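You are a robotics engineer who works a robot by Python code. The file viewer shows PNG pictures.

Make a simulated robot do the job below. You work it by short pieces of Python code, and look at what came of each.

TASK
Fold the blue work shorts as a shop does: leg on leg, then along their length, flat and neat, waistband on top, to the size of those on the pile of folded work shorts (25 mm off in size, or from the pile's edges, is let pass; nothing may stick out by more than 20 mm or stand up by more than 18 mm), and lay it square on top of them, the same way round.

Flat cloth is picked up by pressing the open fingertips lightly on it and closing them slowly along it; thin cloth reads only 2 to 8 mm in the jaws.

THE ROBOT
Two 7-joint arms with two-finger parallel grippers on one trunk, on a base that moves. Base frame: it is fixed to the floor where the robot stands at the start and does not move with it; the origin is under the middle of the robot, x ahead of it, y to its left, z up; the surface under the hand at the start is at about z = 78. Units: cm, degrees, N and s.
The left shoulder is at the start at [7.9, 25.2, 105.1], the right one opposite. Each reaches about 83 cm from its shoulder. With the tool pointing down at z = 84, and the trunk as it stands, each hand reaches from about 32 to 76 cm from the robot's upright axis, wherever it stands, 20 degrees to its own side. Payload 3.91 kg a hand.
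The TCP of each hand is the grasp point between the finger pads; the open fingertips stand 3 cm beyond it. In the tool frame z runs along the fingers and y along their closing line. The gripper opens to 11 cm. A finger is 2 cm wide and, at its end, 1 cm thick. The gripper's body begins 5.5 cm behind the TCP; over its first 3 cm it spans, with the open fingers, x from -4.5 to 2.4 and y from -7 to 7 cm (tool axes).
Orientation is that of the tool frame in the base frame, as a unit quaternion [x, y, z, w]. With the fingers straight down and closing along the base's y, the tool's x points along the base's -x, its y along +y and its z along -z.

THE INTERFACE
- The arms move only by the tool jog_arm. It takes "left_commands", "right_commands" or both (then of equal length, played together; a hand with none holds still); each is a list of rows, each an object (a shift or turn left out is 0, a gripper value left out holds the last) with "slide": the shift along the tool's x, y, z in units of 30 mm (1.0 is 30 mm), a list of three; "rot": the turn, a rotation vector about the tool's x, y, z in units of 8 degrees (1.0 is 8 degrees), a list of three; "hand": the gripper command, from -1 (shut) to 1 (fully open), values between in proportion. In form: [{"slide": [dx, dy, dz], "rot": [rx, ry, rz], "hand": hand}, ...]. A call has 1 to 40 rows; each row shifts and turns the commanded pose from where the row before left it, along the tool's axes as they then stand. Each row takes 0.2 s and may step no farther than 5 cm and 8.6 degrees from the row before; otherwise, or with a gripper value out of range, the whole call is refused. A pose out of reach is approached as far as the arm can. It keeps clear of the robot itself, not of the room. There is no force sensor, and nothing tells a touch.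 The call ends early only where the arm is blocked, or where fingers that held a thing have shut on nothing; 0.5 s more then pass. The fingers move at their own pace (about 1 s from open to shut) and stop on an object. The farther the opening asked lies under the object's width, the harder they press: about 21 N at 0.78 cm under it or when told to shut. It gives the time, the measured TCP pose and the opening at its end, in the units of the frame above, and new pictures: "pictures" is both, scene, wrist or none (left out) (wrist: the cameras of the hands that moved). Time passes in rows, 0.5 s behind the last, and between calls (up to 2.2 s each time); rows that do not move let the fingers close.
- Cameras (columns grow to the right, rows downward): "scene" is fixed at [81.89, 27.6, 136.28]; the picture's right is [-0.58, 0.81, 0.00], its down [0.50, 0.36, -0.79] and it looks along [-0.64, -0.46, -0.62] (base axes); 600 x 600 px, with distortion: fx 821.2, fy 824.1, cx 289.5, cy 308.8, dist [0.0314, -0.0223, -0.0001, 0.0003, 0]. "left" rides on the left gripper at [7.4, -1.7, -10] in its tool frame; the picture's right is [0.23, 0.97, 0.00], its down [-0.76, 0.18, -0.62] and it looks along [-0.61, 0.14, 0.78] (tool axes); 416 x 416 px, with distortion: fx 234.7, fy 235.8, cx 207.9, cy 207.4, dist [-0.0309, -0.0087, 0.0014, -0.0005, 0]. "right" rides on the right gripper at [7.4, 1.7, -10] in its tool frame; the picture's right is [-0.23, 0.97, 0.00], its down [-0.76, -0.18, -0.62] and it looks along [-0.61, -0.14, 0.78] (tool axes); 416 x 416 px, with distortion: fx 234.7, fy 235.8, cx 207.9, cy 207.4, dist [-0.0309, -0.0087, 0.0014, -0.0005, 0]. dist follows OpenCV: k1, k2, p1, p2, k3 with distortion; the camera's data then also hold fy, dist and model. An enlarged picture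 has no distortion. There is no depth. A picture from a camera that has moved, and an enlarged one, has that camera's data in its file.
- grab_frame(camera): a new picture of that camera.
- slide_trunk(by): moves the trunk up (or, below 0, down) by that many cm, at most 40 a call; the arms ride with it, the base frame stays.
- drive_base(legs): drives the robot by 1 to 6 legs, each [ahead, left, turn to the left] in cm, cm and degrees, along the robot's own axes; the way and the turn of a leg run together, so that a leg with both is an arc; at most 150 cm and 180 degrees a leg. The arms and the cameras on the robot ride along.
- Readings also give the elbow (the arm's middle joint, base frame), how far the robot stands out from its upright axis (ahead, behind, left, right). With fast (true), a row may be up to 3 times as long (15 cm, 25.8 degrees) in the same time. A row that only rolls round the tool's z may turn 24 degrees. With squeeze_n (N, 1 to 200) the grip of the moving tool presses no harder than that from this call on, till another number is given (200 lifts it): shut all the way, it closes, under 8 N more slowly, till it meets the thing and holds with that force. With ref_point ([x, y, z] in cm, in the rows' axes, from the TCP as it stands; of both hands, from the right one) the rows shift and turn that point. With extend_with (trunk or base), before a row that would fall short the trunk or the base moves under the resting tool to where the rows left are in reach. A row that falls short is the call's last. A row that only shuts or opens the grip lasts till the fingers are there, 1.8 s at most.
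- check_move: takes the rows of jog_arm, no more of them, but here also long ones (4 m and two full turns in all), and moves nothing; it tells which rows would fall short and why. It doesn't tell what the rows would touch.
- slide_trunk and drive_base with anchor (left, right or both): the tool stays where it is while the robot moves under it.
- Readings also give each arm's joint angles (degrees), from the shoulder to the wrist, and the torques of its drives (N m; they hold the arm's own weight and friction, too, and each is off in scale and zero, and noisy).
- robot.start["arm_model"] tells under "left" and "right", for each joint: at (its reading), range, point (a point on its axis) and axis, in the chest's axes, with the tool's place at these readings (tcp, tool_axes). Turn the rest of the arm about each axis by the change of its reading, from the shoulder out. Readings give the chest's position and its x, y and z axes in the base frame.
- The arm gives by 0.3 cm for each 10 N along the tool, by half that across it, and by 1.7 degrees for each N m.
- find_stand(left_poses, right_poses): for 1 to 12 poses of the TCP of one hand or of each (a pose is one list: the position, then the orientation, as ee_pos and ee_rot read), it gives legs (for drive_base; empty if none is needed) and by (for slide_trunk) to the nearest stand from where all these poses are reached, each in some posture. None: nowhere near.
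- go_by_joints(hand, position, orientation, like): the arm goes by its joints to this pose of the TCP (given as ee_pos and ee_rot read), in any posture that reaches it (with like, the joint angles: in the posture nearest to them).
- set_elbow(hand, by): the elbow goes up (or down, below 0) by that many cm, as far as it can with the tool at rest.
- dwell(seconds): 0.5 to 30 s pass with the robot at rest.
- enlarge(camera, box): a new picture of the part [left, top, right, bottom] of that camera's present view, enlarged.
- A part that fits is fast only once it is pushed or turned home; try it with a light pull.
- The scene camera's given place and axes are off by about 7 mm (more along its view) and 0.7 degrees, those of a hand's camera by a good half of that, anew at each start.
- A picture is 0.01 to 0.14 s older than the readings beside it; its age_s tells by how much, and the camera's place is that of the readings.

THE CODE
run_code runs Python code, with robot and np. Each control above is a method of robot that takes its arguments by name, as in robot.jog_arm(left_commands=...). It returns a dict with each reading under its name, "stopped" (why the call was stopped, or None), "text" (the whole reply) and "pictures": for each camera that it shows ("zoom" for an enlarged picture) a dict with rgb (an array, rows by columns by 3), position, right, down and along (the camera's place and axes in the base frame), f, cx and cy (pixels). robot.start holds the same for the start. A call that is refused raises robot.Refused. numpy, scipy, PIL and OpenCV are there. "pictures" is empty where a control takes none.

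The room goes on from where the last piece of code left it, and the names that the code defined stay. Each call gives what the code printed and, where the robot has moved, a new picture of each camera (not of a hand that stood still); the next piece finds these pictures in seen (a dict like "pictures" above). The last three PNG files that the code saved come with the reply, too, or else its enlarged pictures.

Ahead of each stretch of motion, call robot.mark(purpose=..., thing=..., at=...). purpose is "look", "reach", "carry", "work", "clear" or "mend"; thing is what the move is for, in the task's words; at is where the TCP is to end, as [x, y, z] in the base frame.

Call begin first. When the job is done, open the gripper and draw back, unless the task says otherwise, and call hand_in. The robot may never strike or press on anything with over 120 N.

Request:
begin()

```text
The code runs in /workdir/runs/start0.
clock: 0.0
left_ee_pos: [35.67, 7.67, 110.32]
left_ee_rot: [0.002, 1.0, 0.001, -0.002]
left_width: 11.0
left_joint angles: [154.1, 26.7, -78.9, 111.9, 126.1, -101.1, 91.4]
left_joint torques: [19.74, 0.32, 5.82, -4.3, -0.11, 0.0, -0.08]
left_elbow: [34.11, 37.51, 121.7]
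right_ee_pos: [39.59, -17.62, 111.78]
right_ee_rot: [-0.001, 1.0, -0.003, -0.004]
right_width: 11.0
right_joint angles: [158.4, 41.4, -85.9, 110.1, -54.1, 105.8, -105.4]
right_joint torques: [13.78, -2.93, 6.11, -4.69, -0.02, 0.13, 0.03]
right_elbow: [29.7, -44.98, 120.9]
trunk travel left (down, up): [-31.3, 20.1]
robot x, y, heading: [-0.36, -0.31, -0.1]
stands out: [44.0, 31.0, 44.0, 51.0]
chest position: [6.19, 0.01, 106.19]
chest axes: [[0.8397, 0.0, -0.5431], [0.0, 1.0, 0.0], [0.5431, 0.0, 0.8397]]
at 0 s; pictures: scene, right, left
```

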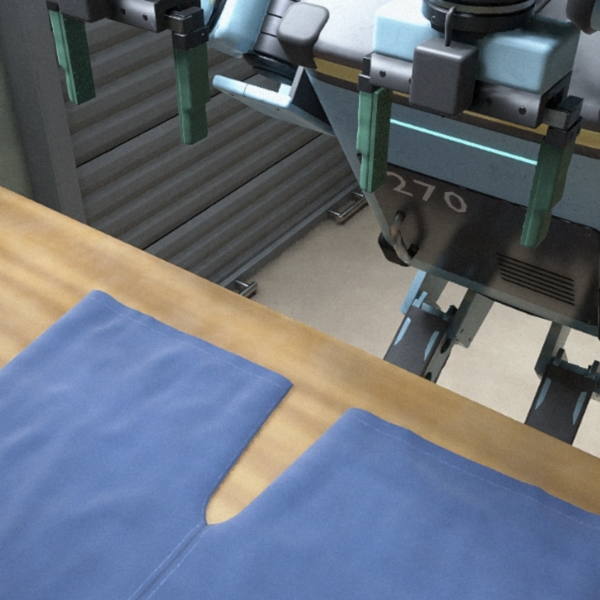

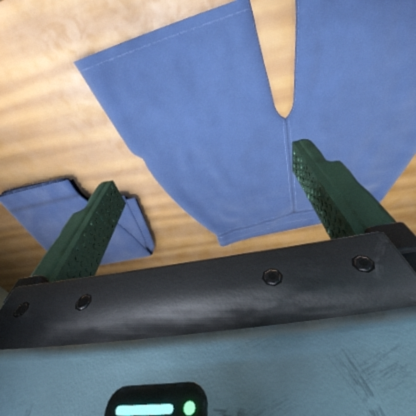

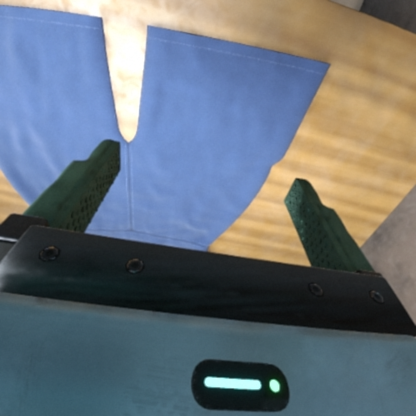

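```python
import cv2, json, os
from PIL import Image
print(robot.start.keys())
for k,v in robot.start.items():
    if k!='pictures': print(k, v)
for c,p in robot.start['pictures'].items():
    print(c,{k:v for k,v in p.items() if k!='rgb'})
print(os.getcwd(), os.listdir('.'))
```

```text
dict_keys(['stopped', 'text', 'clock', 'left_ee_pos', 'left_ee_rot', 'left_width', 'left_joint angles', 'left_joint torques', 'left_elbow', 'right_ee_pos', 'right_ee_rot', 'right_width', 'right_joint angles', 'right_joint torques', 'right_elbow', 'trunk travel left (down, up)', 'robot x, y, heading', 'stands out', 'chest position', 'chest axes', 'pictures', 'arm_model'])
stopped None
text clock: 0.0
left_ee_pos: [35.67, 7.67, 110.32]
left_ee_rot: [0.002, 1.0, 0.001, -0.002]
left_width: 11.0
left_joint angles: [154.1, 26.7, -78.9, 111.9, 126.1, -101.1, 91.4]
left_joint torques: [19.74, 0.32, 5.82, -4.3, -0.11, 0.0, -0.08]
left_elbow: [34.11, 37.51, 121.7]
right_ee_pos: [39.59, -17.62, 111.78]
right_ee_rot: [-0.001, 1.0, -0.003, -0.004]
right_width: 11.0
right_joint angles: [158.4, 41.4, -85.9, 110.1, -54.1, 105.8, -105.4]
right_joint torques: [13.78, -2.93, 6.11, -4.69, -0.02, 0.13, 0.03]
right_elbow: [29.7, -44.98, 120.9]
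trunk travel left (down, up): [-31.3, 20.1]
robot x, y, heading: [-0.36, -0.31, -0.1]
stands out: [44.0, 31.0, 44.0, 51.0]
chest position: [6.19, 0.01, 106.19]
chest axes: [[0.8397, 0.0, -0.5431], [0.0, 1.0, 0.0], [0.5431, 0.0, 0.8397]]
clock 0.0
left_ee_pos [35.67, 7.67, 110.32]
left_ee_rot [0.002, 1.0, 0.001, -0.002]
left_width 11.0
left_joint angles [154.1, 26.7, -78.9, 111.9, 126.1, -101.1, 91.4]
left_joint torques [19.74, 0.32, 5.82, -4.3, -0.11, 0.0, -0.08]
left_elbow [34.11, 37.51, 121.7]
right_ee_pos [39.59, -17.62, 111.78]
right_ee_rot [-0.001, 1.0, -0.003, -0.004]
right_width 11.0
right_joint angles [158.4, 41.4, -85.9, 110.1, -54.1, 105.8, -105.4]
right_joint torques [13.78, -2.93, 6.11, -4.69, -0.02, 0.13, 0.03]
right_elbow [29.7, -44.98, 120.9]
trunk travel left (down, up) [-31.3, 20.1]
robot x, y, heading [-0.36, -0.31, -0.1]
stands out [44.0, 31.0, 44.0, 51.0]
chest position [6.19, 0.01, 106.19]
chest axes [[0.8397, 0.0, -0.5431], [0.0, 1.0, 0.0], [0.5431, 0.0, 0.8397]]
arm_model {'left': {'at': [154.07, 26.7, -78.91, 111.92, 126.1, -101.13, 91.4], 'range': [[-66.0, 170.0], [-23.0, 147.0], [-147.0, 147.0], [2.0, 144.0], [-164.0, 164.0], [-115.0, 115.0], [-172.0, 172.0]], 'point': [[2.0, 18.2, 0.0], [2.0, 25.2, 0.0], [5.9, 29.69, 8.02], [15.06, 37.52, 28.18], [14.92, 28.15, 32.39], [12.26, 7.66, 35.44], [15.23, 7.66, 30.81]], 'axis': [[0.0, -1.0, 0.0], [-0.8993, 0.0, 0.4373], [-0.3907, -0.4493, -0.8034], [0.9203, -0.1718, -0.3514], [0.1274, 0.981, -0.146], [-0.8411, 0.0288, -0.5402], [-0.5404, -0.0014, 0.8414]], 'slides': [False, False, False, False, False, False, False], 'tcp': [22.52, 7.68, 19.45], 'tool_axes': [[-0.8414, 0.0043, -0.5404], [0.0029, 1.0, 0.0035], [0.5404, 0.0014, -0.8414]]}, 'right': {'at': [158.38, 41.41, -85.85, 110.09, -54.07, 105.82, -105.36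], 'range': [[-66.0, 170.0], [-23.0, 147.0], [-147.0, 147.0], [2.0, 144.0], [-164.0, 164.0], [-115.0, 115.0], [-172.0, 172.0]], 'point': [[2.0, -18.2, 0.0], [2.0, -25.2, 0.0], [4.76, -31.8, 6.96], [11.72, -44.97, 25.12], [13.38, -36.92, 31.3], [14.84, -17.5, 38.85], [17.79, -17.53, 34.21]], 'axis': [[0.0, -1.0, 0.0], [0.9296, 0.0, -0.3685], [0.2763, -0.6615, 0.6972], [-0.9448, -0.0542, 0.3231], [0.0703, 0.9297, 0.3616], [-0.8135, 0.2632, -0.5186], [0.5363, -0.0055, -0.844]], 'slides': [False, False, False, False, False, False, False], 'tcp': [25.03, -17.61, 22.82], 'tool_axes': [[-0.844, -0.0017, -0.5363], [0.0015, 1.0, -0.0056], [0.5363, -0.0055, -0.844]]}}
scene {'position': array([ 81.89,  27.6 , 136.28]), 'right': array([-0.5845,  0.8114,  0.    ]), 'down': array([ 0.5019,  0.3615, -0.7857]), 'along': array([-0.6376, -0.4592, -0.6185]), 'f': 821.2, 'cx': 289.5, 'cy': 308.8, 'fy': 824.1, 'dist': array([ 0.0314, -0.0223, -0.0001,  0.0003,  0.    ]), 'model': 'radial', 'age_s': 0.054}
right {'position': array([ 32.3 , -15.82, 121.86]), 'right': array([ 0.226 ,  0.9741, -0.0064]), 'down': array([ 0.768 , -0.1741,  0.6163]), 'along': array([ 0.5992, -0.1441, -0.7875]), 'f': 234.7, 'cx': 207.9, 'cy': 207.4, 'fy': 235.8, 'dist': array([-0.0309, -0.0087,  0.0014, -0.0005,  0.    ]), 'model': 'radial', 'age_s': 0.042}
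left {'position': array([ 28.25,   6.13, 120.38]), 'right': array([-0.2224,  0.9749,  0.0037]), 'down': array([0.7655, 0.1723, 0.6199]), 'along': array([ 0.6037,  0.1407, -0.7847]), 'f': 234.7, 'cx': 207.9, 'cy': 207.4, 'fy': 235.8, 'dist': array([-0.0309, -0.0087,  0.0014, -0.0005,  0.    ]), 'model': 'radial', 'age_s': 0.026}
/workdir/runs/start0 ['now.json', '.link', '.new', '.mark', '.shown', 'printed.txt', 'pics']
at 0 s; pictures: none, as the robot has not moved
```

```python
from scipy.spatial.transform import Rotation as Rot
def proj(p, P):
    P=np.asarray(P,float); d=P-p['position']
    z=d@p['along']; x=d@p['right']/z; y=d@p['down']/z
    k=p.get('dist'); 
    if k is not None:
        k1,k2,p1,p2,k3=k; r2=x*x+y*y
        s=1+k1*r2+k2*r2*r2+k3*r2**3
        x,y=x*s+2*p1*x*y+p2*(r2+2*x*x), y*s+p1*(r2+2*y*y)+2*p2*x*y
        bad=(r2>2.6)|(z<=0)
    else: bad=z<=0
    u=p['cx']+p['f']*x; v=p['cy']+p.get('fy',p['f'])*y
    u=np.where(bad,-1e3,u); v=np.where(bad,-1e3,v)
    return np.stack([u,v],-1)
def ray(p,uv):
    K=np.array([[p['f'],0,p['cx']],[0,p.get('fy',p['f']),p['cy']],[0,0,1]])
    k=p.get('dist'); k=np.zeros(5) if k is None else np.array(k,float)
    xy=cv2.undistortPoints(np.array(uv,float).reshape(-1,1,2),K,k).reshape(-1,2)
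    d=xy[:,:1]*p['right']+xy[:,1:]*p['down']+p['along']
    return d/np.linalg.norm(d,axis=1,keepdims=True)
def back(p,uv,z=78):
    d=ray(p,uv); t=(z-p['position'][2])/d[:,2]
    return p['position']+d*t[:,None]
def tri(obs):
    A=np.zeros((3,3));b=np.zeros(3)
    for p,uv in obs:
        d=ray(p,[uv])[0]; M=np.eye(3)-np.outer(d,d); A+=M; b+=M@p['position']
    X=np.linalg.solve(A,b)
    return X,[float(np.linalg.norm(np.cross(X-p['position'],ray(p,[uv])[0]))) for p,uv in obs]
def ortho(p,z=78,xr=(15,105),yr=(-75,50),s=8,grid=10,name=None):
    xs=np.arange(xr[1],xr[0],-1/s); ys=np.arange(yr[1],yr[0],-1/s)
    Y,X=np.meshgrid(ys,xs); P=np.stack([X,Y,np.full_like(X,z)],-1)
    uv=proj(p,P).astype(np.float32)
    im=cv2.remap(np.ascontiguousarray(p['rgb']),uv[...,0],uv[...,1],cv2.INTER_CUBIC)
    if grid:
        ov=im.copy()
        for x in range(int(np.ceil(xr[0]/grid)*grid),int(xr[1])+1,grid):
            r=int(round((xr[1]-x)*s)); cv2.line(ov,(0,r),(im.shape[1],r),(255,255,255),1); cv2.putText(im,str(x),(2,r-2),0,0.45,(255,255,0),1); cv2.putText(ov,str(x),(2,r-2),0,0.45,(255,255,0),1)
        for y in range(int(np.ceil(yr[0]/grid)*grid),int(yr[1])+1,grid):
            c=int(round((yr[1]-y)*s)); cv2.line(ov,(c,0),(c,im.shape[0]),(255,255,255),1); cv2.putText(im,str(y),(c+2,12),0,0.45,(255,255,0),1); cv2.putText(ov,str(y),(c+2,12),0,0.45,(255,255,0),1)
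        im=cv2.addWeighted(im,0.7,ov,0.3,0)
    if name: Image.fromarray(im).save(name)
    return im
S=robot.start['pictures']
for c in S: ortho(S[c],name=f'o_{c}.png')
```

```text
at 0 s; pictures: o_scene.png, o_right.png, o_left.png
```

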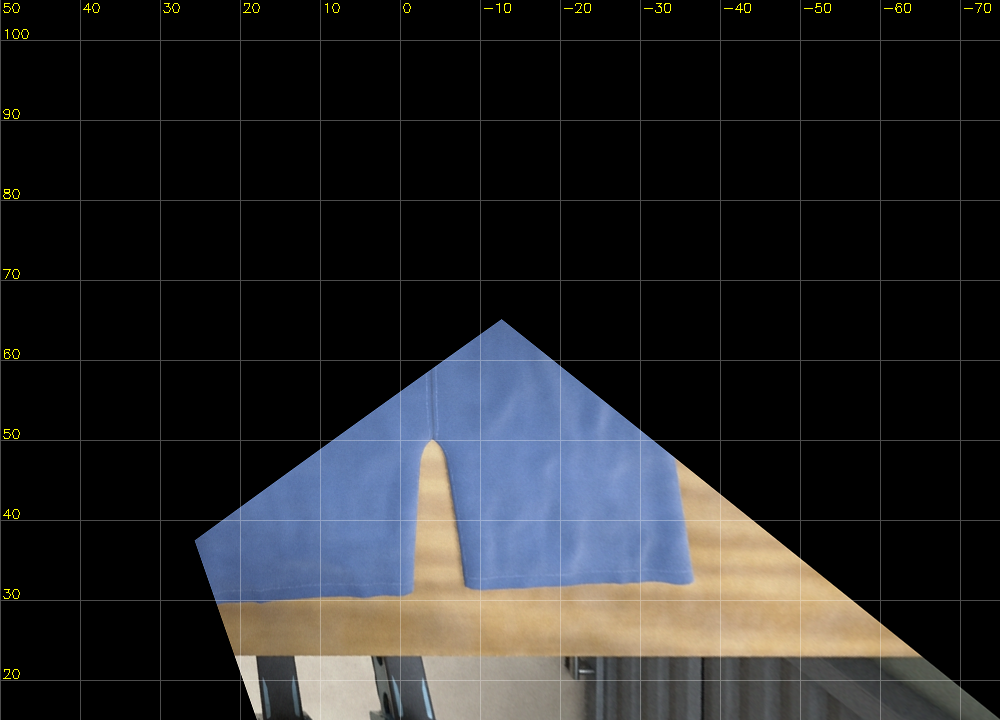

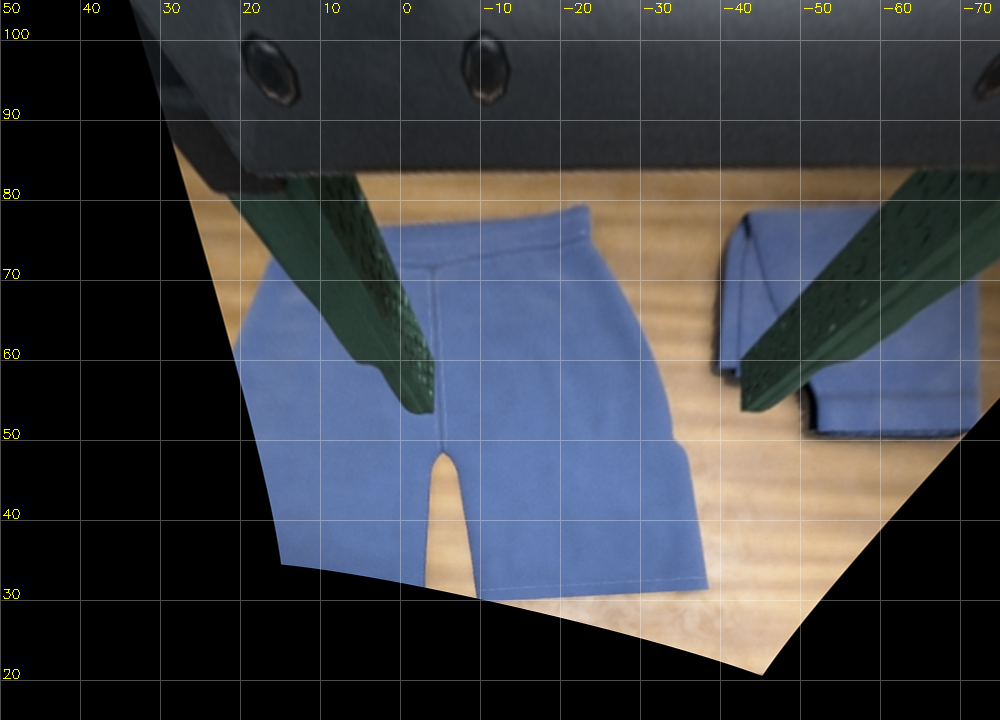

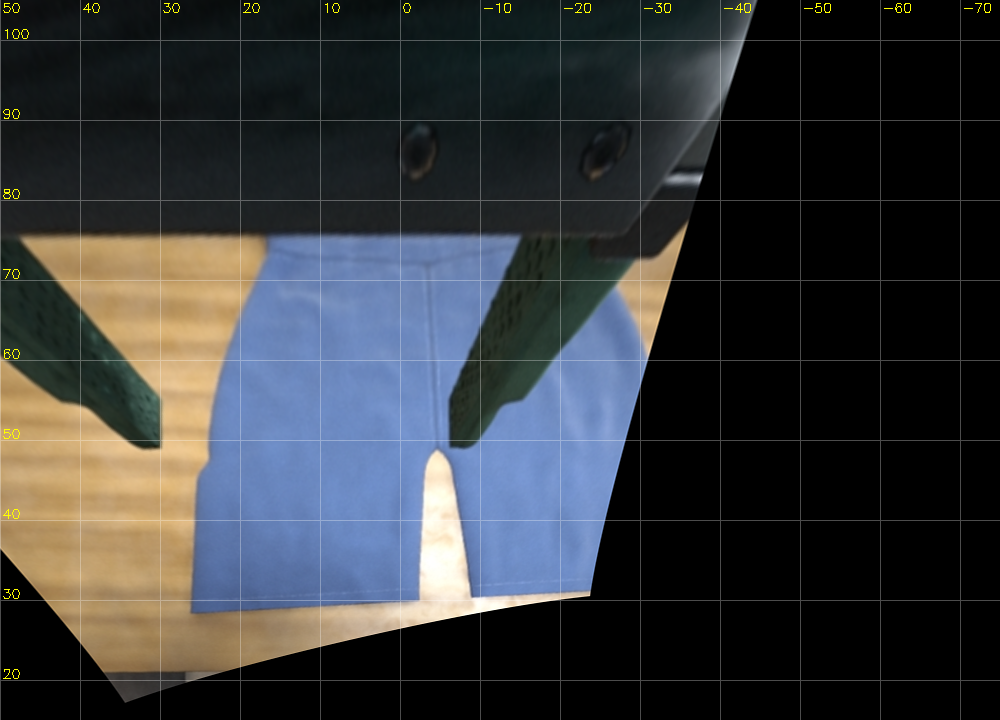

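```python
z1=robot.enlarge(camera='right',box=[0,140,170,310])['pictures']['zoom']
print({k:v for k,v in z1.items() if k!='rgb'}, z1['rgb'].shape)
Image.fromarray(z1['rgb']).save('z1.png')
z2=robot.enlarge(camera='right',box=[90,170,170,270])['pictures']['zoom']
Image.fromarray(z2['rgb']).save('z2.png')
z3=robot.enlarge(camera='right',box=[190,100,400,280])['pictures']['zoom']
Image.fromarray(z3['rgb']).save('z3.png')
```

```text
{'position': array([ 32.3 , -15.82, 121.86]), 'right': array([ 0.226 ,  0.9741, -0.0064]), 'down': array([ 0.768 , -0.1741,  0.6163]), 'along': array([ 0.5992, -0.1441, -0.7875]), 'f': 546.9, 'cx': 504.2, 'cy': 165.8, 'age_s': 0.042} (416, 416, 3)
at 0 s; pictures: z1.png, z2.png, z3.png
```

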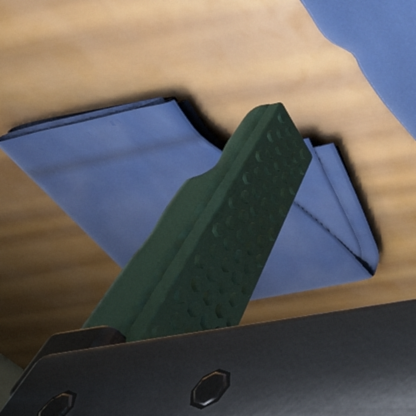

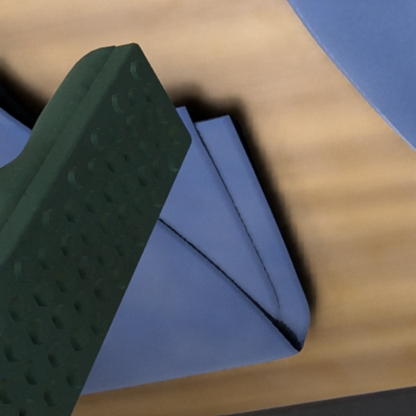

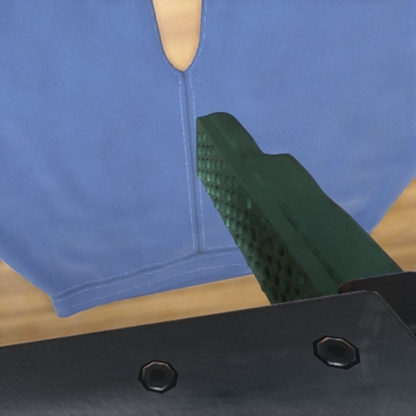

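```python
zs1=robot.enlarge(camera='scene',box=[170,350,400,580])['pictures']['zoom']
Image.fromarray(zs1['rgb']).save('z1.png')
zs2=robot.enlarge(camera='scene',box=[330,60,600,330])['pictures']['zoom']
Image.fromarray(zs2['rgb']).save('z2.png')
ortho(S['left'],xr=(-10,110),yr=(-20,130),s=6,name='z3.png')
print(tri([(S['scene'],(210,524)),(S['left'],(128.5,142)),(S['right'],(285,118))]))
print(tri([(S['left'],(128.5,142)),(S['right'],(285,118))]))
print(tri([(S['scene'],(94,290)),(S['right'],(75,62))]))
print(tri([(S['scene'],(294,384)),(S['left'],(102,17))]))
print(tri([(S['scene'],(353,407)),(S['left'],(148,26))]))
```

```text
(array([49.26191187, -4.77969346, 76.49015603]), [0.18896848905613095, 0.25720580591758213, 0.21117346842326135])
(array([49.34244551, -4.8636507 , 76.43400436]), [0.21378123006233324, 0.21378123006230446])
(array([ 31.25999515, -38.56769284,  76.55566003]), [0.4330498939423972, 0.43304989394239946])
(array([30.35689043, -9.13807669, 76.5111612 ]), [0.19141433948207615, 0.19141433948207778])
(array([30.04809286, -2.13220135, 76.9825731 ]), [0.2896102509620122, 0.28961025096201326])
at 0 s; pictures: z1.png, z2.png, z3.png
```

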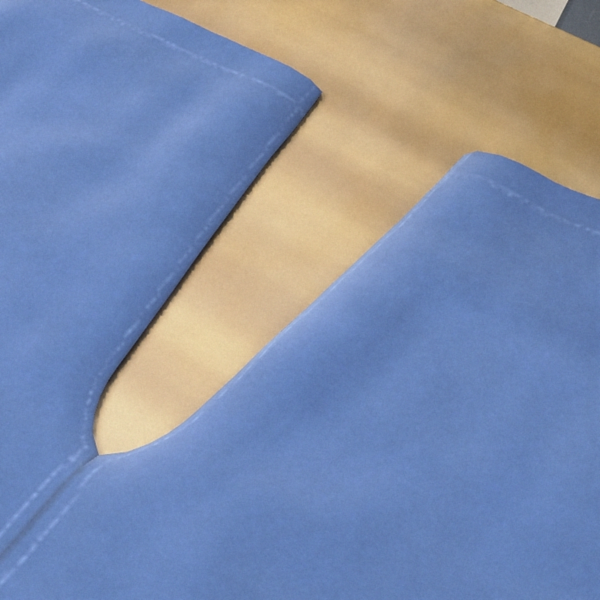

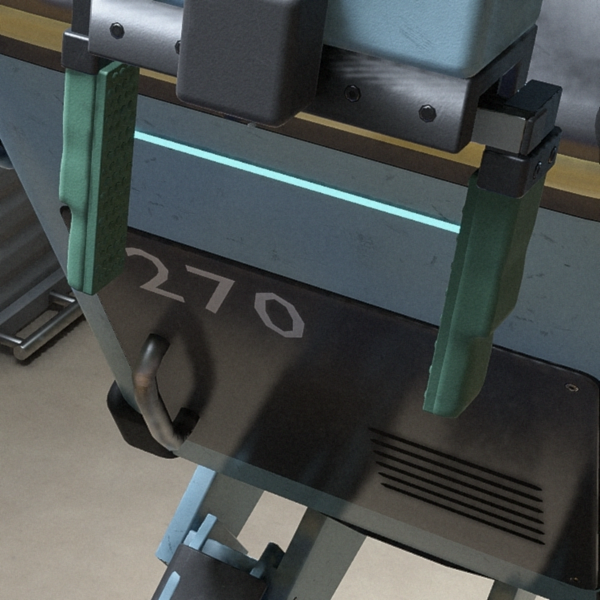

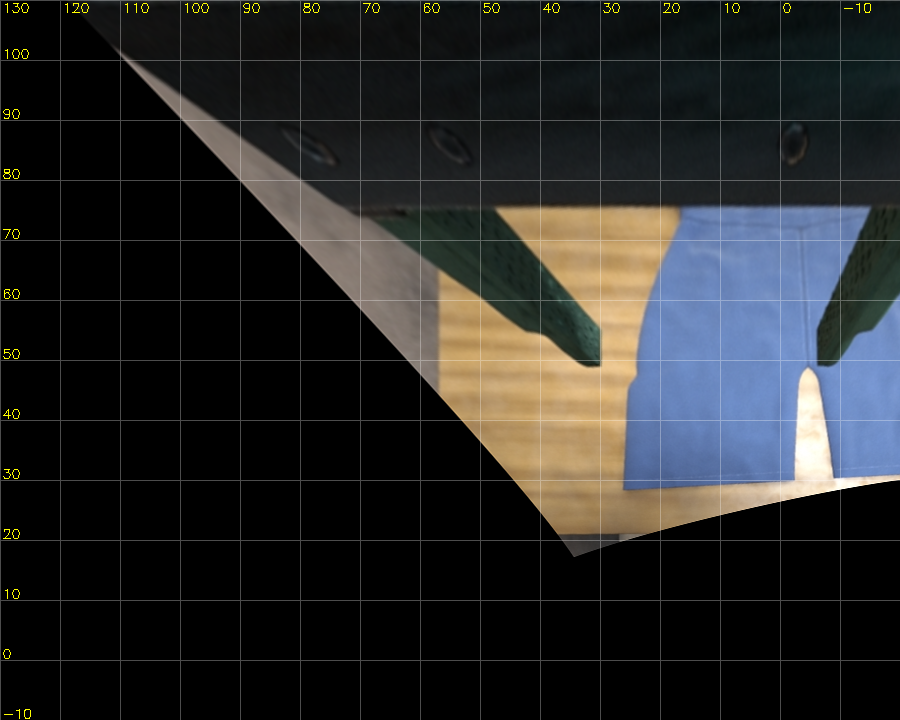

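```python
def tiles(cam,n=3,box=None):
    W=600 if cam=='scene' else 416
    if box is None: box=[0,0,W,W]
    out=[]
    w=(box[2]-box[0])/n; h=(box[3]-box[1])/n
    for i in range(n):
        for j in range(n):
            b=[max(0,box[0]+j*w-6),max(0,box[1]+i*h-6),min(W,box[0]+(j+1)*w+6),min(W,box[1]+(i+1)*h+6)]
            out.append(robot.enlarge(camera=cam,box=[int(round(v)) for v in b])['pictures']['zoom'])
    return out
def ortho_t(ts,z=76.5,xr=(15,105),yr=(-75,50),s=8,grid=10,name=None,pts=None,polys=None):
    xs=np.arange(xr[1],xr[0],-1/s); ys=np.arange(yr[1],yr[0],-1/s)
    Y,X=np.meshgrid(ys,xs); P=np.stack([X,Y,np.full_like(X,z)],-1)
    im=np.zeros(X.shape+(3,),np.uint8); best=np.zeros(X.shape)
    for p in ts:
        uv=proj(p,P).astype(np.float32); H,W=p['rgb'].shape[:2]
        m=np.minimum(np.minimum(uv[...,0],W-1-uv[...,0]),np.minimum(uv[...,1],H-1-uv[...,1]))
        t=cv2.remap(np.ascontiguousarray(p['rgb']),uv[...,0],uv[...,1],cv2.INTER_LINEAR)
        k=m>best; im[k]=t[k]; best[k]=m[k]
    if grid:
        ov=im.copy()
        for x in range(int(np.ceil(xr[0]/grid)*grid),int(xr[1])+1,grid):
            r=int(round((xr[1]-x)*s)); cv2.line(ov,(0,r),(im.shape[1],r),(255,255,255),1)
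            for q in (im,ov): cv2.putText(q,str(x),(2,r-2),0,0.45,(255,255,0),1)
        for y in range(int(np.ceil(yr[0]/grid)*grid),int(yr[1])+1,grid):
            c=int(round((yr[1]-y)*s)); cv2.line(ov,(c,0),(c,im.shape[0]),(255,255,255),1)
            for q in (im,ov): cv2.putText(q,str(y),(c+2,12),0,0.45,(255,255,0),1)
        im=cv2.addWeighted(im,0.75,ov,0.25,0)
    if pts is not None:
        for q in pts: cv2.circle(im,(int(round((yr[1]-q[1])*s)),int(round((xr[1]-q[0])*s))),3,(255,0,0),-1)
    if polys is not None:
        for pl in polys:
            a=np.array([[(yr[1]-q[1])*s,(xr[1]-q[0])*s] for q in pl]).round().astype(np.int32)
            cv2.polylines(im,[a],True,(255,0,0),1)
    if name: Image.fromarray(im).save(name)
    return im
T0={c:tiles(c,3,[0,0,416,300] if c!='scene' else [0,150,600,600]) for c in ('left','right','scene')}
ortho_t(T0['left'],xr=(20,85),yr=(-45,35),s=12,grid=5,name='a.png')
ortho_t(T0['right'],xr=(20,85),yr=(-78,22),s=12,grid=5,name='b.png')
ortho_t(T0['scene'],xr=(20,85),yr=(-45,35),s=12,grid=5,name='c.png')
```

```text
at 0 s; pictures: a.png, b.png, c.png
```

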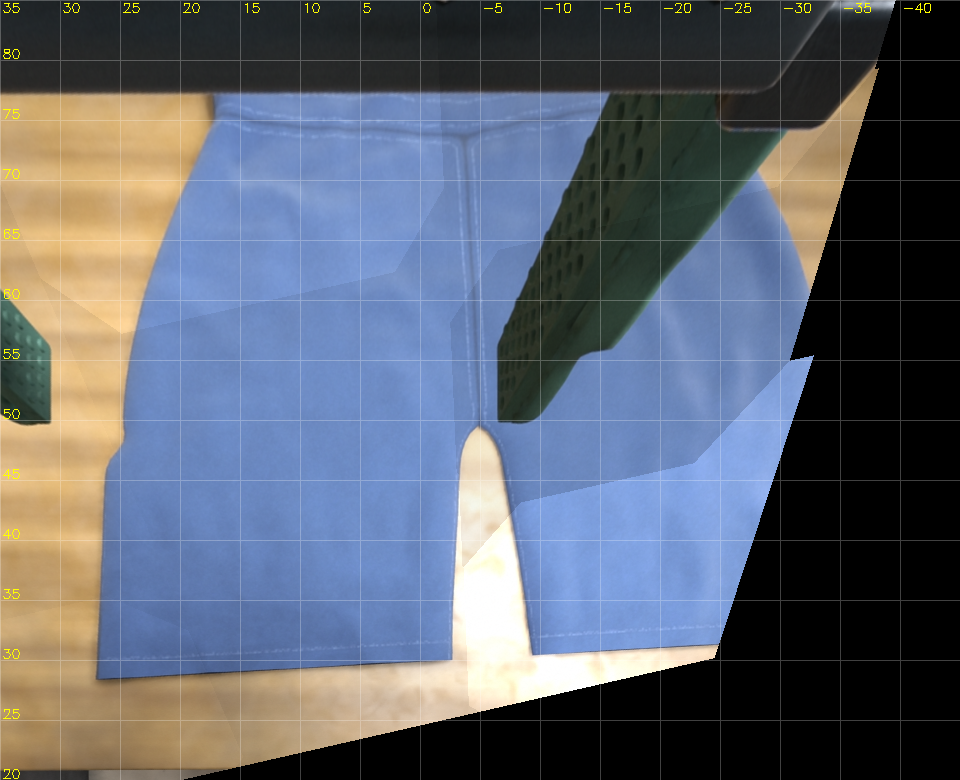

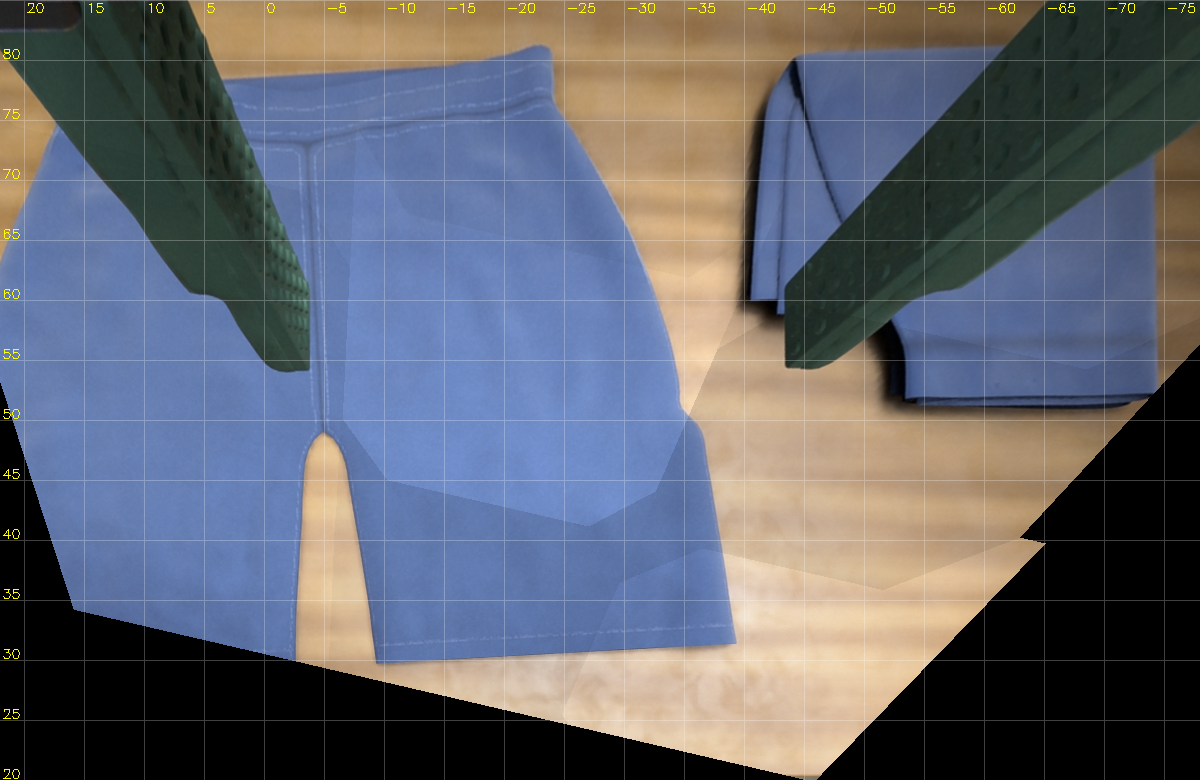

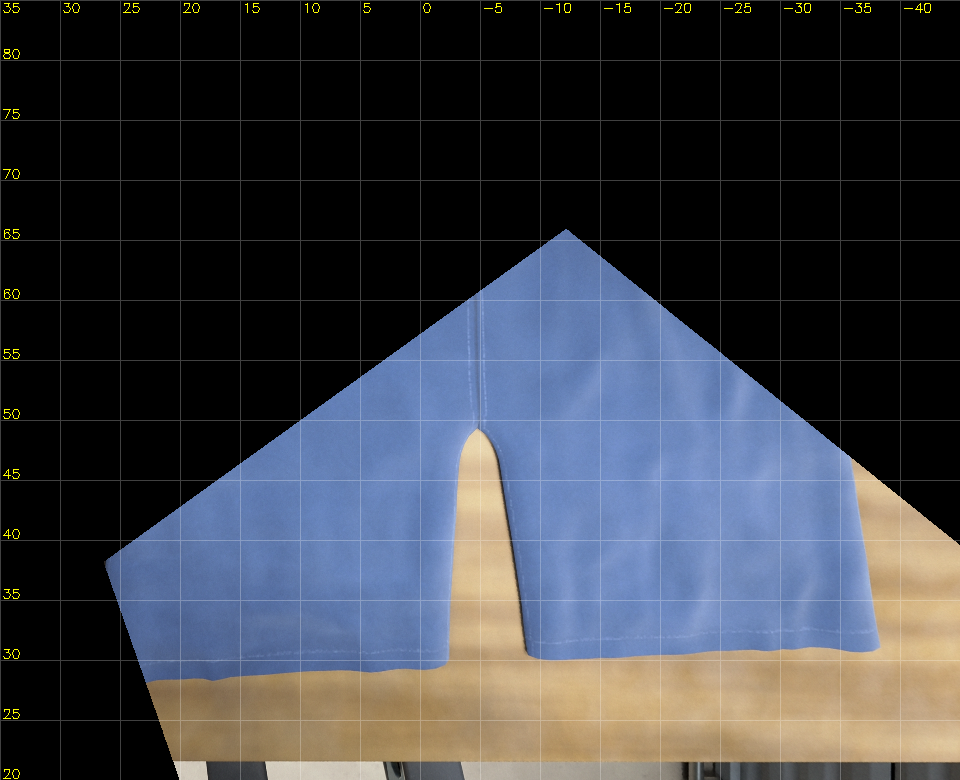

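```python
AM=robot.start['arm_model']
def Rz(a): return Rot.from_euler('z',a,degrees=True)
def Rx(a): return Rot.from_euler('x',a,degrees=True)
def Ry(a): return Rot.from_euler('y',a,degrees=True)
R0=Rot.from_quat([0,1,0,0])
def pose(p,R): return [float(v) for v in p]+[float(v) for v in R.as_quat()]
for x in (76,80,85,90,95,100):
    try:
        r=robot.find_stand(left_poses=[pose([x,15,79.5],R0)],right_poses=[pose([x,-3,79.5],R0)])
        print(x,r['text'])
    except Exception as e: print(x,e)
p=S['scene']
def onplane(p,uv,n,c):
    d=ray(p,[uv])[0]; n=np.array(n,float); t=(c-n@p['position'])/(n@d); return p['position']+t*d
for uv,y in [((510,298),0),((500,215),0),((480,100),0),((430,330),-10),((560,390),10),((405,370),-10),((545,435),10)]:
    print(uv,onplane(p,uv,[0,1,0],y))
```

```text
76 legs: [[22.5, 7.5, 0.0]]
by: 10.0
80 legs: [[22.5, 7.5, 0.0]]
by: 10.0
85 legs: None
by: None
90 legs: None
by: None
95 legs: None
by: None
100 legs: None
by: None
(510, 298) [-7.73864955  0.         68.19819574]
(500, 215) [ 2.32805347  0.         86.38531973]
(480, 100) [1.34934283e+01 3.55271368e-15 1.04329179e+02]
(430, 330) [ -5.64818816 -10.          59.11963099]
(560, 390) [-5.34019851 10.         58.4973422 ]
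(405, 370) [  1.28328833 -10.          56.34549424]
(545, 435) [-3.75826044 10.         51.06970209]
at 0 s; pictures: scene
```

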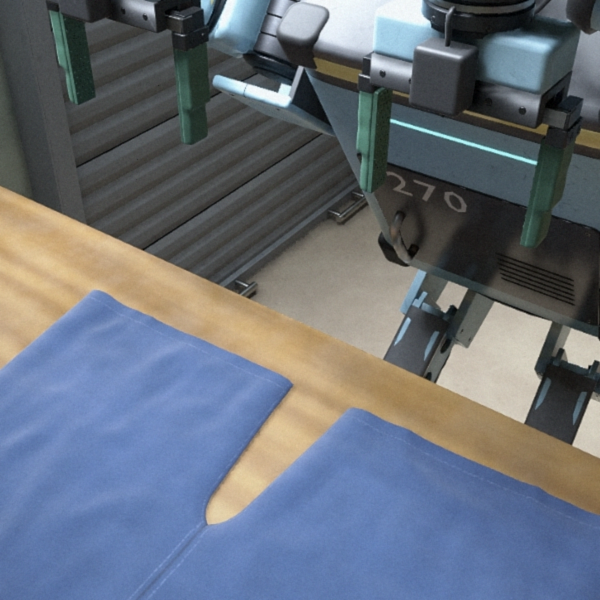

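```python
from scipy.optimize import least_squares
ST=dict(robot.start)
def cur(h): return np.array(ST[h+'_ee_pos'],float), Rot.from_quat(ST[h+'_ee_rot'])
def fk(h,q):
    m=AM[h]; Rm=np.eye(3); t=np.zeros(3); pts=[]
    for i in range(7):
        a=np.array(m['axis'][i]); a=a/np.linalg.norm(a); c=np.array(m['point'][i])
        pts.append(Rm@c+t)
        Ri=Rot.from_rotvec(a*np.radians(q[i]-m['at'][i])).as_matrix()
        t=Rm@(c-Ri@c)+t; Rm=Rm@Ri
    TA=np.array(m['tool_axes']).T
    return Rm@np.array(m['tcp'])+t, Rm@TA, np.array(pts)
CH0=np.array(ST['chest position'])-np.array([-0.36,-0.31,0]); CR0=np.array(ST['chest axes']).T
print(CH0, CR0)
def chest(stand,dz=0):
    Rb=Rz(stand[2]).as_matrix()
    return Rb@CH0+np.array([stand[0],stand[1],dz]), Rb@CR0
def fkw(h,q,stand,dz=0):
    c,Rc=chest(stand,dz); p,Rm,pts=fk(h,q)
    return Rc@p+c, Rc@Rm, pts@Rc.T+c
for h in ('left','right'):
    p,Rm,pts=fkw(h,AM[h]['at'],(-0.36,-0.31,-0.1)); print(p,Rot.from_matrix(Rm).as_quat().round(3)); print(pts.round(1))
def rowto(p0,R0_,p1,R1_,hand=None):
    d=R0_.inv().apply(np.array(p1)-np.array(p0))/3
    r=np.degrees((R0_.inv()*R1_).as_rotvec())/8
    row={'slide':[float(v) for v in d],'rot':[float(v) for v in r]}
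    if hand is not None: row['hand']=float(hand)
    return row
for x in (66,68,70,72,74):
    p,Rr=cur('right')
    print(x,robot.check_move(right_commands=[rowto(p,Rr,[x,-21,79.5],R0)])['text'])
```

```text
[  6.55   0.32 106.19] [[ 0.8397  0.      0.5431]
 [ 0.      1.      0.    ]
 [-0.5431  0.      0.8397]]
[ 35.67724676   7.62711526 110.291553  ] [ 0.003  1.     0.001 -0.002]
[[  7.9  18.2 105.1]
 [  7.9  25.2 105.1]
 [ 15.6  29.7 109.7]
 [ 34.2  37.5 121.7]
 [ 36.4  28.1 125.3]
 [ 35.7   7.6 129.3]
 [ 35.7   7.6 123.8]]
[ 39.57099541 -17.66971914 111.758161  ] [ 0.     1.    -0.003 -0.004]
[[  7.8 -18.2 105.1]
 [  7.8 -25.2 105.1]
 [ 13.9 -31.8 109.4]
 [ 29.6 -45.  120.9]
 [ 34.4 -37.  125.2]
 [ 39.7 -17.6 130.8]
 [ 39.7 -17.6 125.3]]
66 every row is in reach
68 every row is in reach
70 every row is in reach
72 right hand would fall short: row 1 (row 1: the arm is stretched; short by 0.5 cm and 0.0 degrees; the last pose is in reach with the trunk moved by -5.0 cm; with extend_with the robot looks for a place from which the rows are in reach)
74 right hand would fall short: row 1 (row 1: joint 7 at its end (1 is at the shoulder); short by 2.9 cm and 0.0 degrees; the last pose is in reach with the trunk moved by -10.0 cm; with extend_with the robot looks for a place from which the rows are in reach)
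at 0 s; pictures: scene
```

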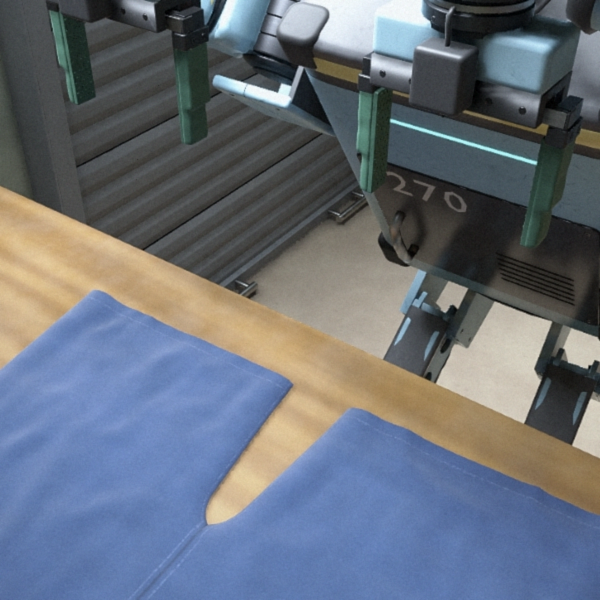

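```python
CH0=np.array([6.19,0,106.19])
za=robot.enlarge(camera='scene',box=[0,0,400,400])['pictures']['zoom']; Image.fromarray(za['rgb']).save('a.png')
zb=robot.enlarge(camera='left',box=[290,0,416,126])['pictures']['zoom']
zc=robot.enlarge(camera='left',box=[300,160,416,330])['pictures']['zoom']
zd=robot.enlarge(camera='right',box=[0,230,100,330])['pictures']['zoom']
def hs(ims):
    H=max(i.shape[0] for i in ims); return np.hstack([np.pad(i,((0,H-i.shape[0]),(0,0),(0,0))) for i in ims])
Image.fromarray(hs([zb['rgb'],zc['rgb'],zd['rgb']])).save('b.png')
ortho(S['scene'],z=0,xr=(-160,0),yr=(-130,30),s=5,name='c.png')
print(back(S['right'],[(0,285),(8,295)],76.3))
```

```text
[[  84.27795689 -103.22581425   76.3       ]
 [  90.27544454 -105.09316215   76.3       ]]
at 0 s; pictures: a.png, b.png, c.png
```

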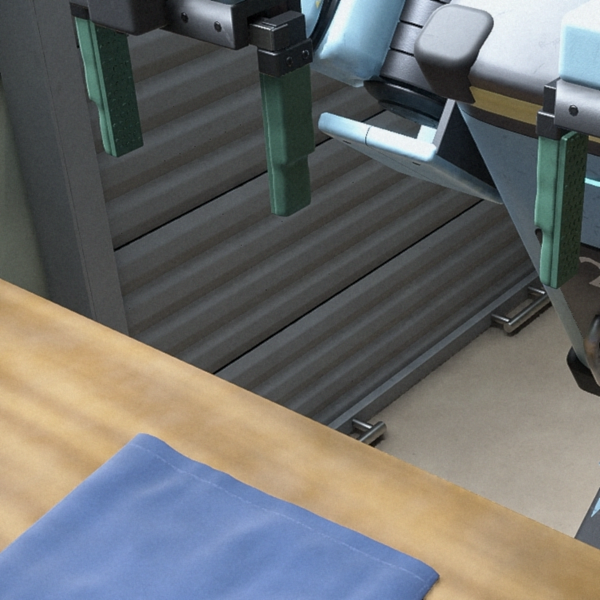

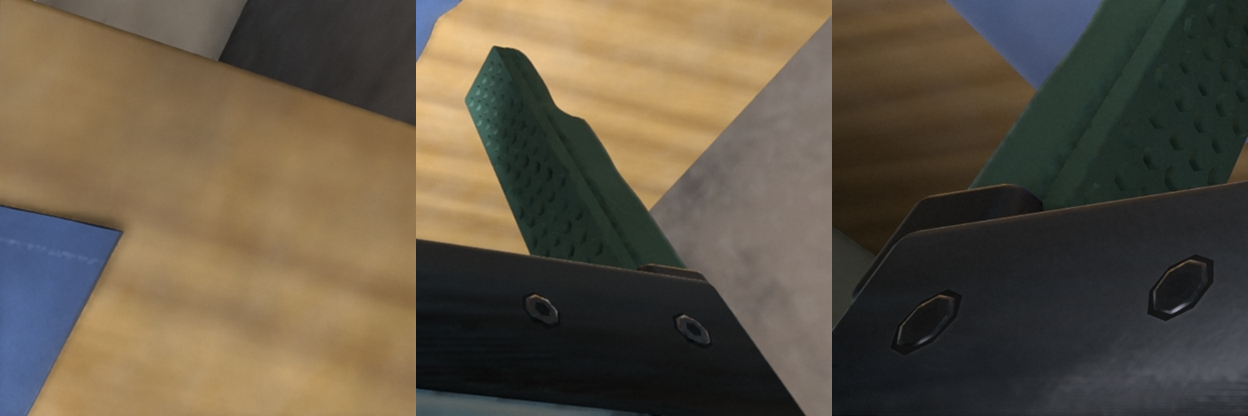

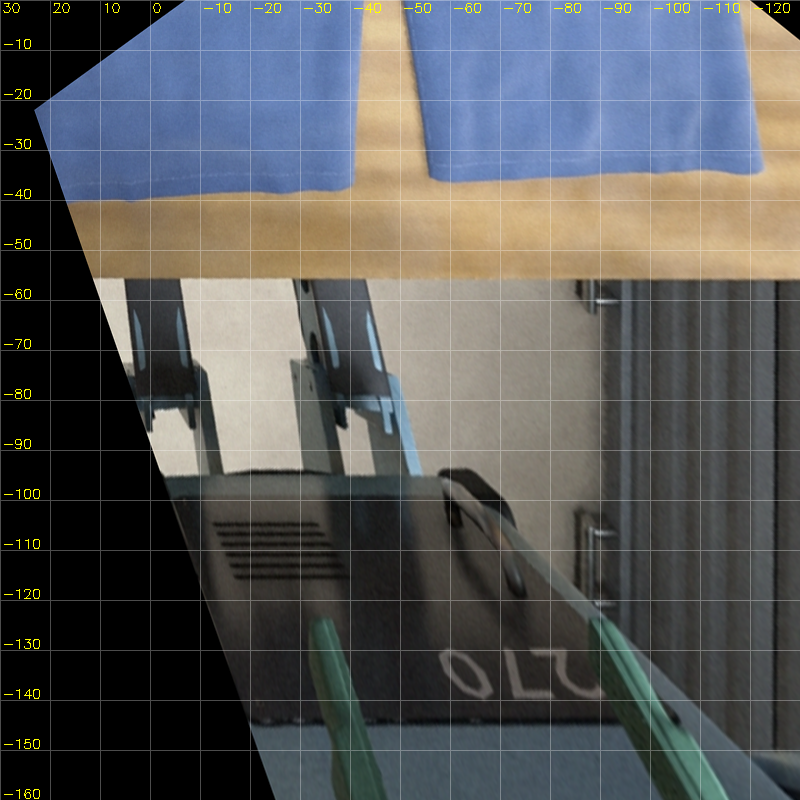

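```python
ANG=2.9; C0=np.array([49.3,-4.9]); ZT=76.3
U=np.array([np.cos(np.radians(ANG)),np.sin(np.radians(ANG)),0]); V=np.array([-U[1],U[0],0]); Z=np.array([0,0,1.])
def W(u,v,h=0): return np.array([C0[0],C0[1],ZT])+u*U+v*V+h*Z
def ori(yaw=0,roll=0,pitch=0):
    # roll>0: hand leans to +v (fingers point to -v); pitch>0: fingers point ahead (+u)
    return Rz(ANG)*Rx(-roll)*Ry(-pitch)*Rz(yaw)*R0
def tcp(tip,R): return np.array(tip)-3*R.apply([0,0,1])
def tostand(p,R,stand,now=(0,0,0)):
    Rb=Rz(now[2]-stand[2])
    return Rb.apply(np.array(p)-[stand[0],stand[1],0])+[now[0],now[1],0], Rb*R
def chain(h,poses):
    p,R=cur(h); rows=[]
    for q,Q in poses:
        rows.append(rowto(p,R,q,Q)); p,R=q,Q
    return rows
def arc(u,r,th,roll,pitch,yaw=0,h0=0):
    R=ori(yaw,roll,pitch); t=np.radians(th)
    return tcp(W(u,-r*np.cos(t),r*np.sin(t)+h0),R),R
def test1(A,B,near='left',pf=15,pn=0,yf=0,yn=0,rollend=45):
    far='right' if near=='left' else 'left'
    P={near:[],far:[]}
    for th,st,roll,h0 in [(0,A,0,8),(0,A,0,0),(30,A,0,0),(60,A,0,0),(120,B,15,0),(150,B,30,0),(177,B,rollend,0)]:
        P[near].append(tostand(*arc(-14,27.4,th,roll,pn,yn,h0),st))
        P[far].append(tostand(*arc(22,18,th,roll,pf,yf,h0),st))
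    r=robot.check_move(left_commands=chain('left',P['left']),right_commands=chain('right',P['right']))
    return r['text'],P
for A,B in [((5,-40,30),(5,5,25)),((5,-38,25),(5,5,15)),((3,-35,20),(3,10,10)),((8,-42,35),(8,2,25))]:
    for yf in (0,179,-179):
        t,P=test1(A,B,yf=yf); print(A,B,yf,t)
```

```text
(5, -40, 30) (5, 5, 25) 0 left hand would fall short: row 6, 7 (row 6: the arm would meet the robot's body; short by 13.4 cm and 13.0 degrees; another posture of the arm reaches the last pose; with extend_with the robot looks for a place from which the rows are in reach)
(5, -40, 30) (5, 5, 25) 179 left hand would fall short: row 6, 7 (row 6: the arm would meet the robot's body; short by 13.4 cm and 13.0 degrees; another posture of the arm reaches the last pose; with extend_with the robot looks for a place from which the rows are in reach)
right hand would fall short: row 1, 2, 3, 4, 5, 6, 7 (row 1: joint 6, 7 at its end (1 is at the shoulder); short by 22.0 cm and 91.0 degrees; another posture of the arm reaches the last pose; with extend_with the robot looks for a place from which the rows are in reach)
(5, -40, 30) (5, 5, 25) -179 left hand would fall short: row 6, 7 (row 6: the arm would meet the robot's body; short by 13.4 cm and 13.0 degrees; another posture of the arm reaches the last pose; with extend_with the robot looks for a place from which the rows are in reach)
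right hand would fall short: row 1, 2, 3, 4, 5, 6, 7 (row 1: joint 6, 7 at its end (1 is at the shoulder); short by 22.1 cm and 94.0 degrees; another posture of the arm reaches the last pose; with extend_with the robot looks for a place from which the rows are in reach)
(5, -38, 25) (5, 5, 15) 0 left hand would fall short: row 6, 7 (row 6: the arm would meet the robot's body; short by 13.2 cm and 13.0 degrees; another posture of the arm reaches the last pose; with extend_with the robot looks for a place from which the rows are in reach)
right hand would fall short: row 7 (row 7: the arm would meet the robot's body; short by 4.0 cm and 7.0 degrees; no clear posture reaches the last pose from here; it does with the base 10.0 cm ahead and 0.0 to the left; it does with the tool turned by [18.0, -15.0, 19.0] degrees about the base axes; with extend_with the robot looks for a place from which the rows are in reach)
(5, -38, 25) (5, 5, 15) 179 left hand would fall short: row 6, 7 (row 6: the arm would meet the robot's body; short by 13.2 cm and 13.0 degrees; another posture of the arm reaches the last pose; with extend_with the robot looks for a place from which the rows are in reach)
right hand would fall short: row 1, 2, 3, 4, 5, 6, 7 (row 1: joint 6, 7 at its end (1 is at the shoulder); short by 22.4 cm and 95.0 degrees; no clear posture reaches the last pose from here; it does with the base 10.0 cm ahead and 0.0 to the left; it does with the tool turned by [17.0, -15.0, 19.0] degrees about the base axes; with extend_with the robot looks for a place from which the rows are in reach)
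(5, -38, 25) (5, 5, 15) -179 left hand would fall short: row 6, 7 (row 6: the arm would meet the robot's body; short by 13.2 cm and 13.0 degrees; another posture of the arm reaches the last pose; with extend_with the robot looks for a place from which the rows are in reach)
right hand would fall short: row 1, 2, 3, 4, 5, 6, 7 (row 1: joint 6, 7 at its end (1 is at the shoulder); short by 22.6 cm and 97.0 degrees; no clear posture reaches the last pose from here; it does with the base 10.0 cm ahead and 0.0 to the left; it does with the tool turned by [18.0, -15.0, 19.0] degrees about the base axes; with extend_with the robot looks for a place from which the rows are in reach)
(3, -35, 20) (3, 10, 10) 0 left hand would fall short: row 6, 7 (row 6: the arm would meet the robot's body; short by 11.8 cm and 12.0 degrees; another posture of the arm reaches the last pose; with extend_with the robot looks for a place from which the rows are in reach)
right hand would fall short: row 4, 7 (row 4: the arm would meet the robot's body; short by 0.4 cm and 0.0 degrees; no clear posture reaches the last pose from here; it does with the base 10.0 cm ahead and 0.0 to the left; it does with the tool turned by [19.0, -14.0, 19.0] degrees about the base axes; with extend_with the robot looks for a place from which the rows are in reach)
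(3, -35, 20) (3, 10, 10) 179 left hand would fall short: row 6, 7 (row 6: the arm would meet the robot's body; short by 11.8 cm and 12.0 degrees; another posture of the arm reaches the last pose; with extend_with the robot looks for a place from which the rows are in reach)
right hand would fall short: row 1, 2, 3, 4, 5, 6, 7 (row 1: joint 6, 7 at its end (1 is at the shoulder); short by 23.9 cm and 100.0 degrees; no clear posture reaches the last pose from here; it does with the base 10.0 cm ahead and 0.0 to the left; it does with the tool turned by [19.0, -14.0, 19.0] degrees about the base axes; with extend_with the robot looks for a place from which the rows are in reach)
(3, -35, 20) (3, 10, 10) -179 left hand would fall short: row 6, 7 (row 6: the arm would meet the robot's body; short by 11.8 cm and 12.0 degrees; another posture of the arm reaches the last pose; with extend_with the robot looks for a place from which the rows are in reach)
right hand would fall short: row 1, 2, 3, 4, 5, 6, 7 (row 1: joint 6, 7 at its end (1 is at the shoulder); short by 24.0 cm and 101.0 degrees; no clear posture reaches the last pose from here; it does with the base 10.0 cm ahead and 0.0 to the left; it does with the tool turned by [19.0, -13.0, 19.0] degrees about the base axes; with extend_with the robot looks for a place from which the rows are in reach)
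(8, -42, 35) (8, 2, 25) 0 left hand would fall short: row 1, 2, 3, 4, 5, 6, 7 (row 1: the arm would meet the robot's body; short by 15.4 cm and 17.0 degrees; another posture of the arm reaches the last pose; with extend_with the robot looks for a place from which the rows are in reach)
(8, -42, 35) (8, 2, 25) 179 left hand would fall short: row 1, 2, 3, 4, 5, 6, 7 (row 1: the arm would meet the robot's body; short by 15.5 cm and 17.0 degrees; another posture of the arm reaches the last pose; with extend_with the robot looks for a place from which the rows are in reach)
right hand would fall short: row 1, 2, 3, 4, 5, 6, 7 (row 1: joint 6, 7 at its end (1 is at the shoulder); short by 20.1 cm and 86.0 degrees; another posture of the arm reaches the last pose; with extend_with the robot looks for a place from which the rows are in reach)
(8, -42, 35) (8, 2, 25) -179 left hand would fall short: row 1, 2, 3, 4, 5, 6, 7 (row 1: the arm would meet the robot's body; short by 15.5 cm and 17.0 degrees; another posture of the arm reaches the last pose; with extend_with the robot looks for a place from which the rows are in reach)
right hand would fall short: row 1, 2, 3, 4, 5, 6, 7 (row 1: joint 6, 7 at its end (1 is at the shoulder); short by 20.3 cm and 88.0 degrees; another posture of the arm reaches the last pose; with extend_with the robot looks for a place from which the rows are in reach)
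at 0 s; pictures: scene
```

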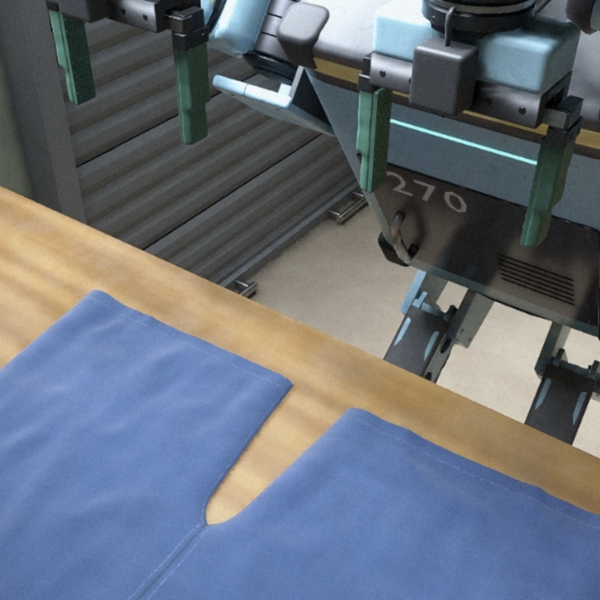

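```python
import time
def short(t):
    return 'OK' if 'every row' in t else ' | '.join(l.split(';')[0].replace('hand would fall short: ','')+';'+l.split(';')[1] for l in t.split('\n'))
def mk1(A,B,near='left',pf=15,pn=0,yf=0,yn=0,rollend=45,un=-14,uf=22):
    far='right' if near=='left' else 'left'
    P={near:[],far:[]}
    for th,st,roll,h0 in [(0,A,0,8),(0,A,0,0),(30,A,0,0),(60,A,0,0),(120,B,15,0),(150,B,30,0),(177,B,rollend,0)]:
        P[near].append(tostand(*arc(un,27.4,th,roll,pn,yn,h0),st))
        P[far].append(tostand(*arc(uf,18,th,roll,pf,yf,h0),st))
    return P
def chk(P,hs_=('left','right')):
    return short(robot.check_move(**{h+'_commands':chain(h,P[h]) for h in hs_})['text'])
t0=time.time()
A=(3,-38,25)
for B in [(0,5,25),(0,0,30),(0,-5,35),(2,-5,30),(0,10,20),(-3,5,25)]:
    for pn in (0,-15):
        P=mk1(A,B,pn=pn,pf=25); print(B,pn,'both:',chk(P),'\n    R:',chk(P,['right']))
print(time.time()-t0)
```

```text
(0, 5, 25) 0 both: OK 
    R: OK
(0, 5, 25) -15 both: OK 
    R: OK
(0, 0, 30) 0 both: OK 
    R: OK
(0, 0, 30) -15 both: OK 
    R: OK
(0, -5, 35) 0 both: OK 
    R: OK
(0, -5, 35) -15 both: OK 
    R: OK
(2, -5, 30) 0 both: right row 7 (row 7: the arm is stretched; short by 1.5 cm and 3.0 degrees 
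    R: right row 7 (row 7: the arm would meet the robot's body; short by 1.6 cm and 3.0 degrees
(2, -5, 30) -15 both: right row 7 (row 7: the arm is stretched; short by 1.5 cm and 3.0 degrees 
    R: right row 7 (row 7: the arm would meet the robot's body; short by 1.6 cm and 3.0 degrees
(0, 10, 20) 0 both: OK 
    R: OK
(0, 10, 20) -15 both: OK 
    R: OK
(-3, 5, 25) 0 both: OK 
    R: OK
(-3, 5, 25) -15 both: OK 
    R: OK
2.327120065689087
at 0 s; pictures: scene
```

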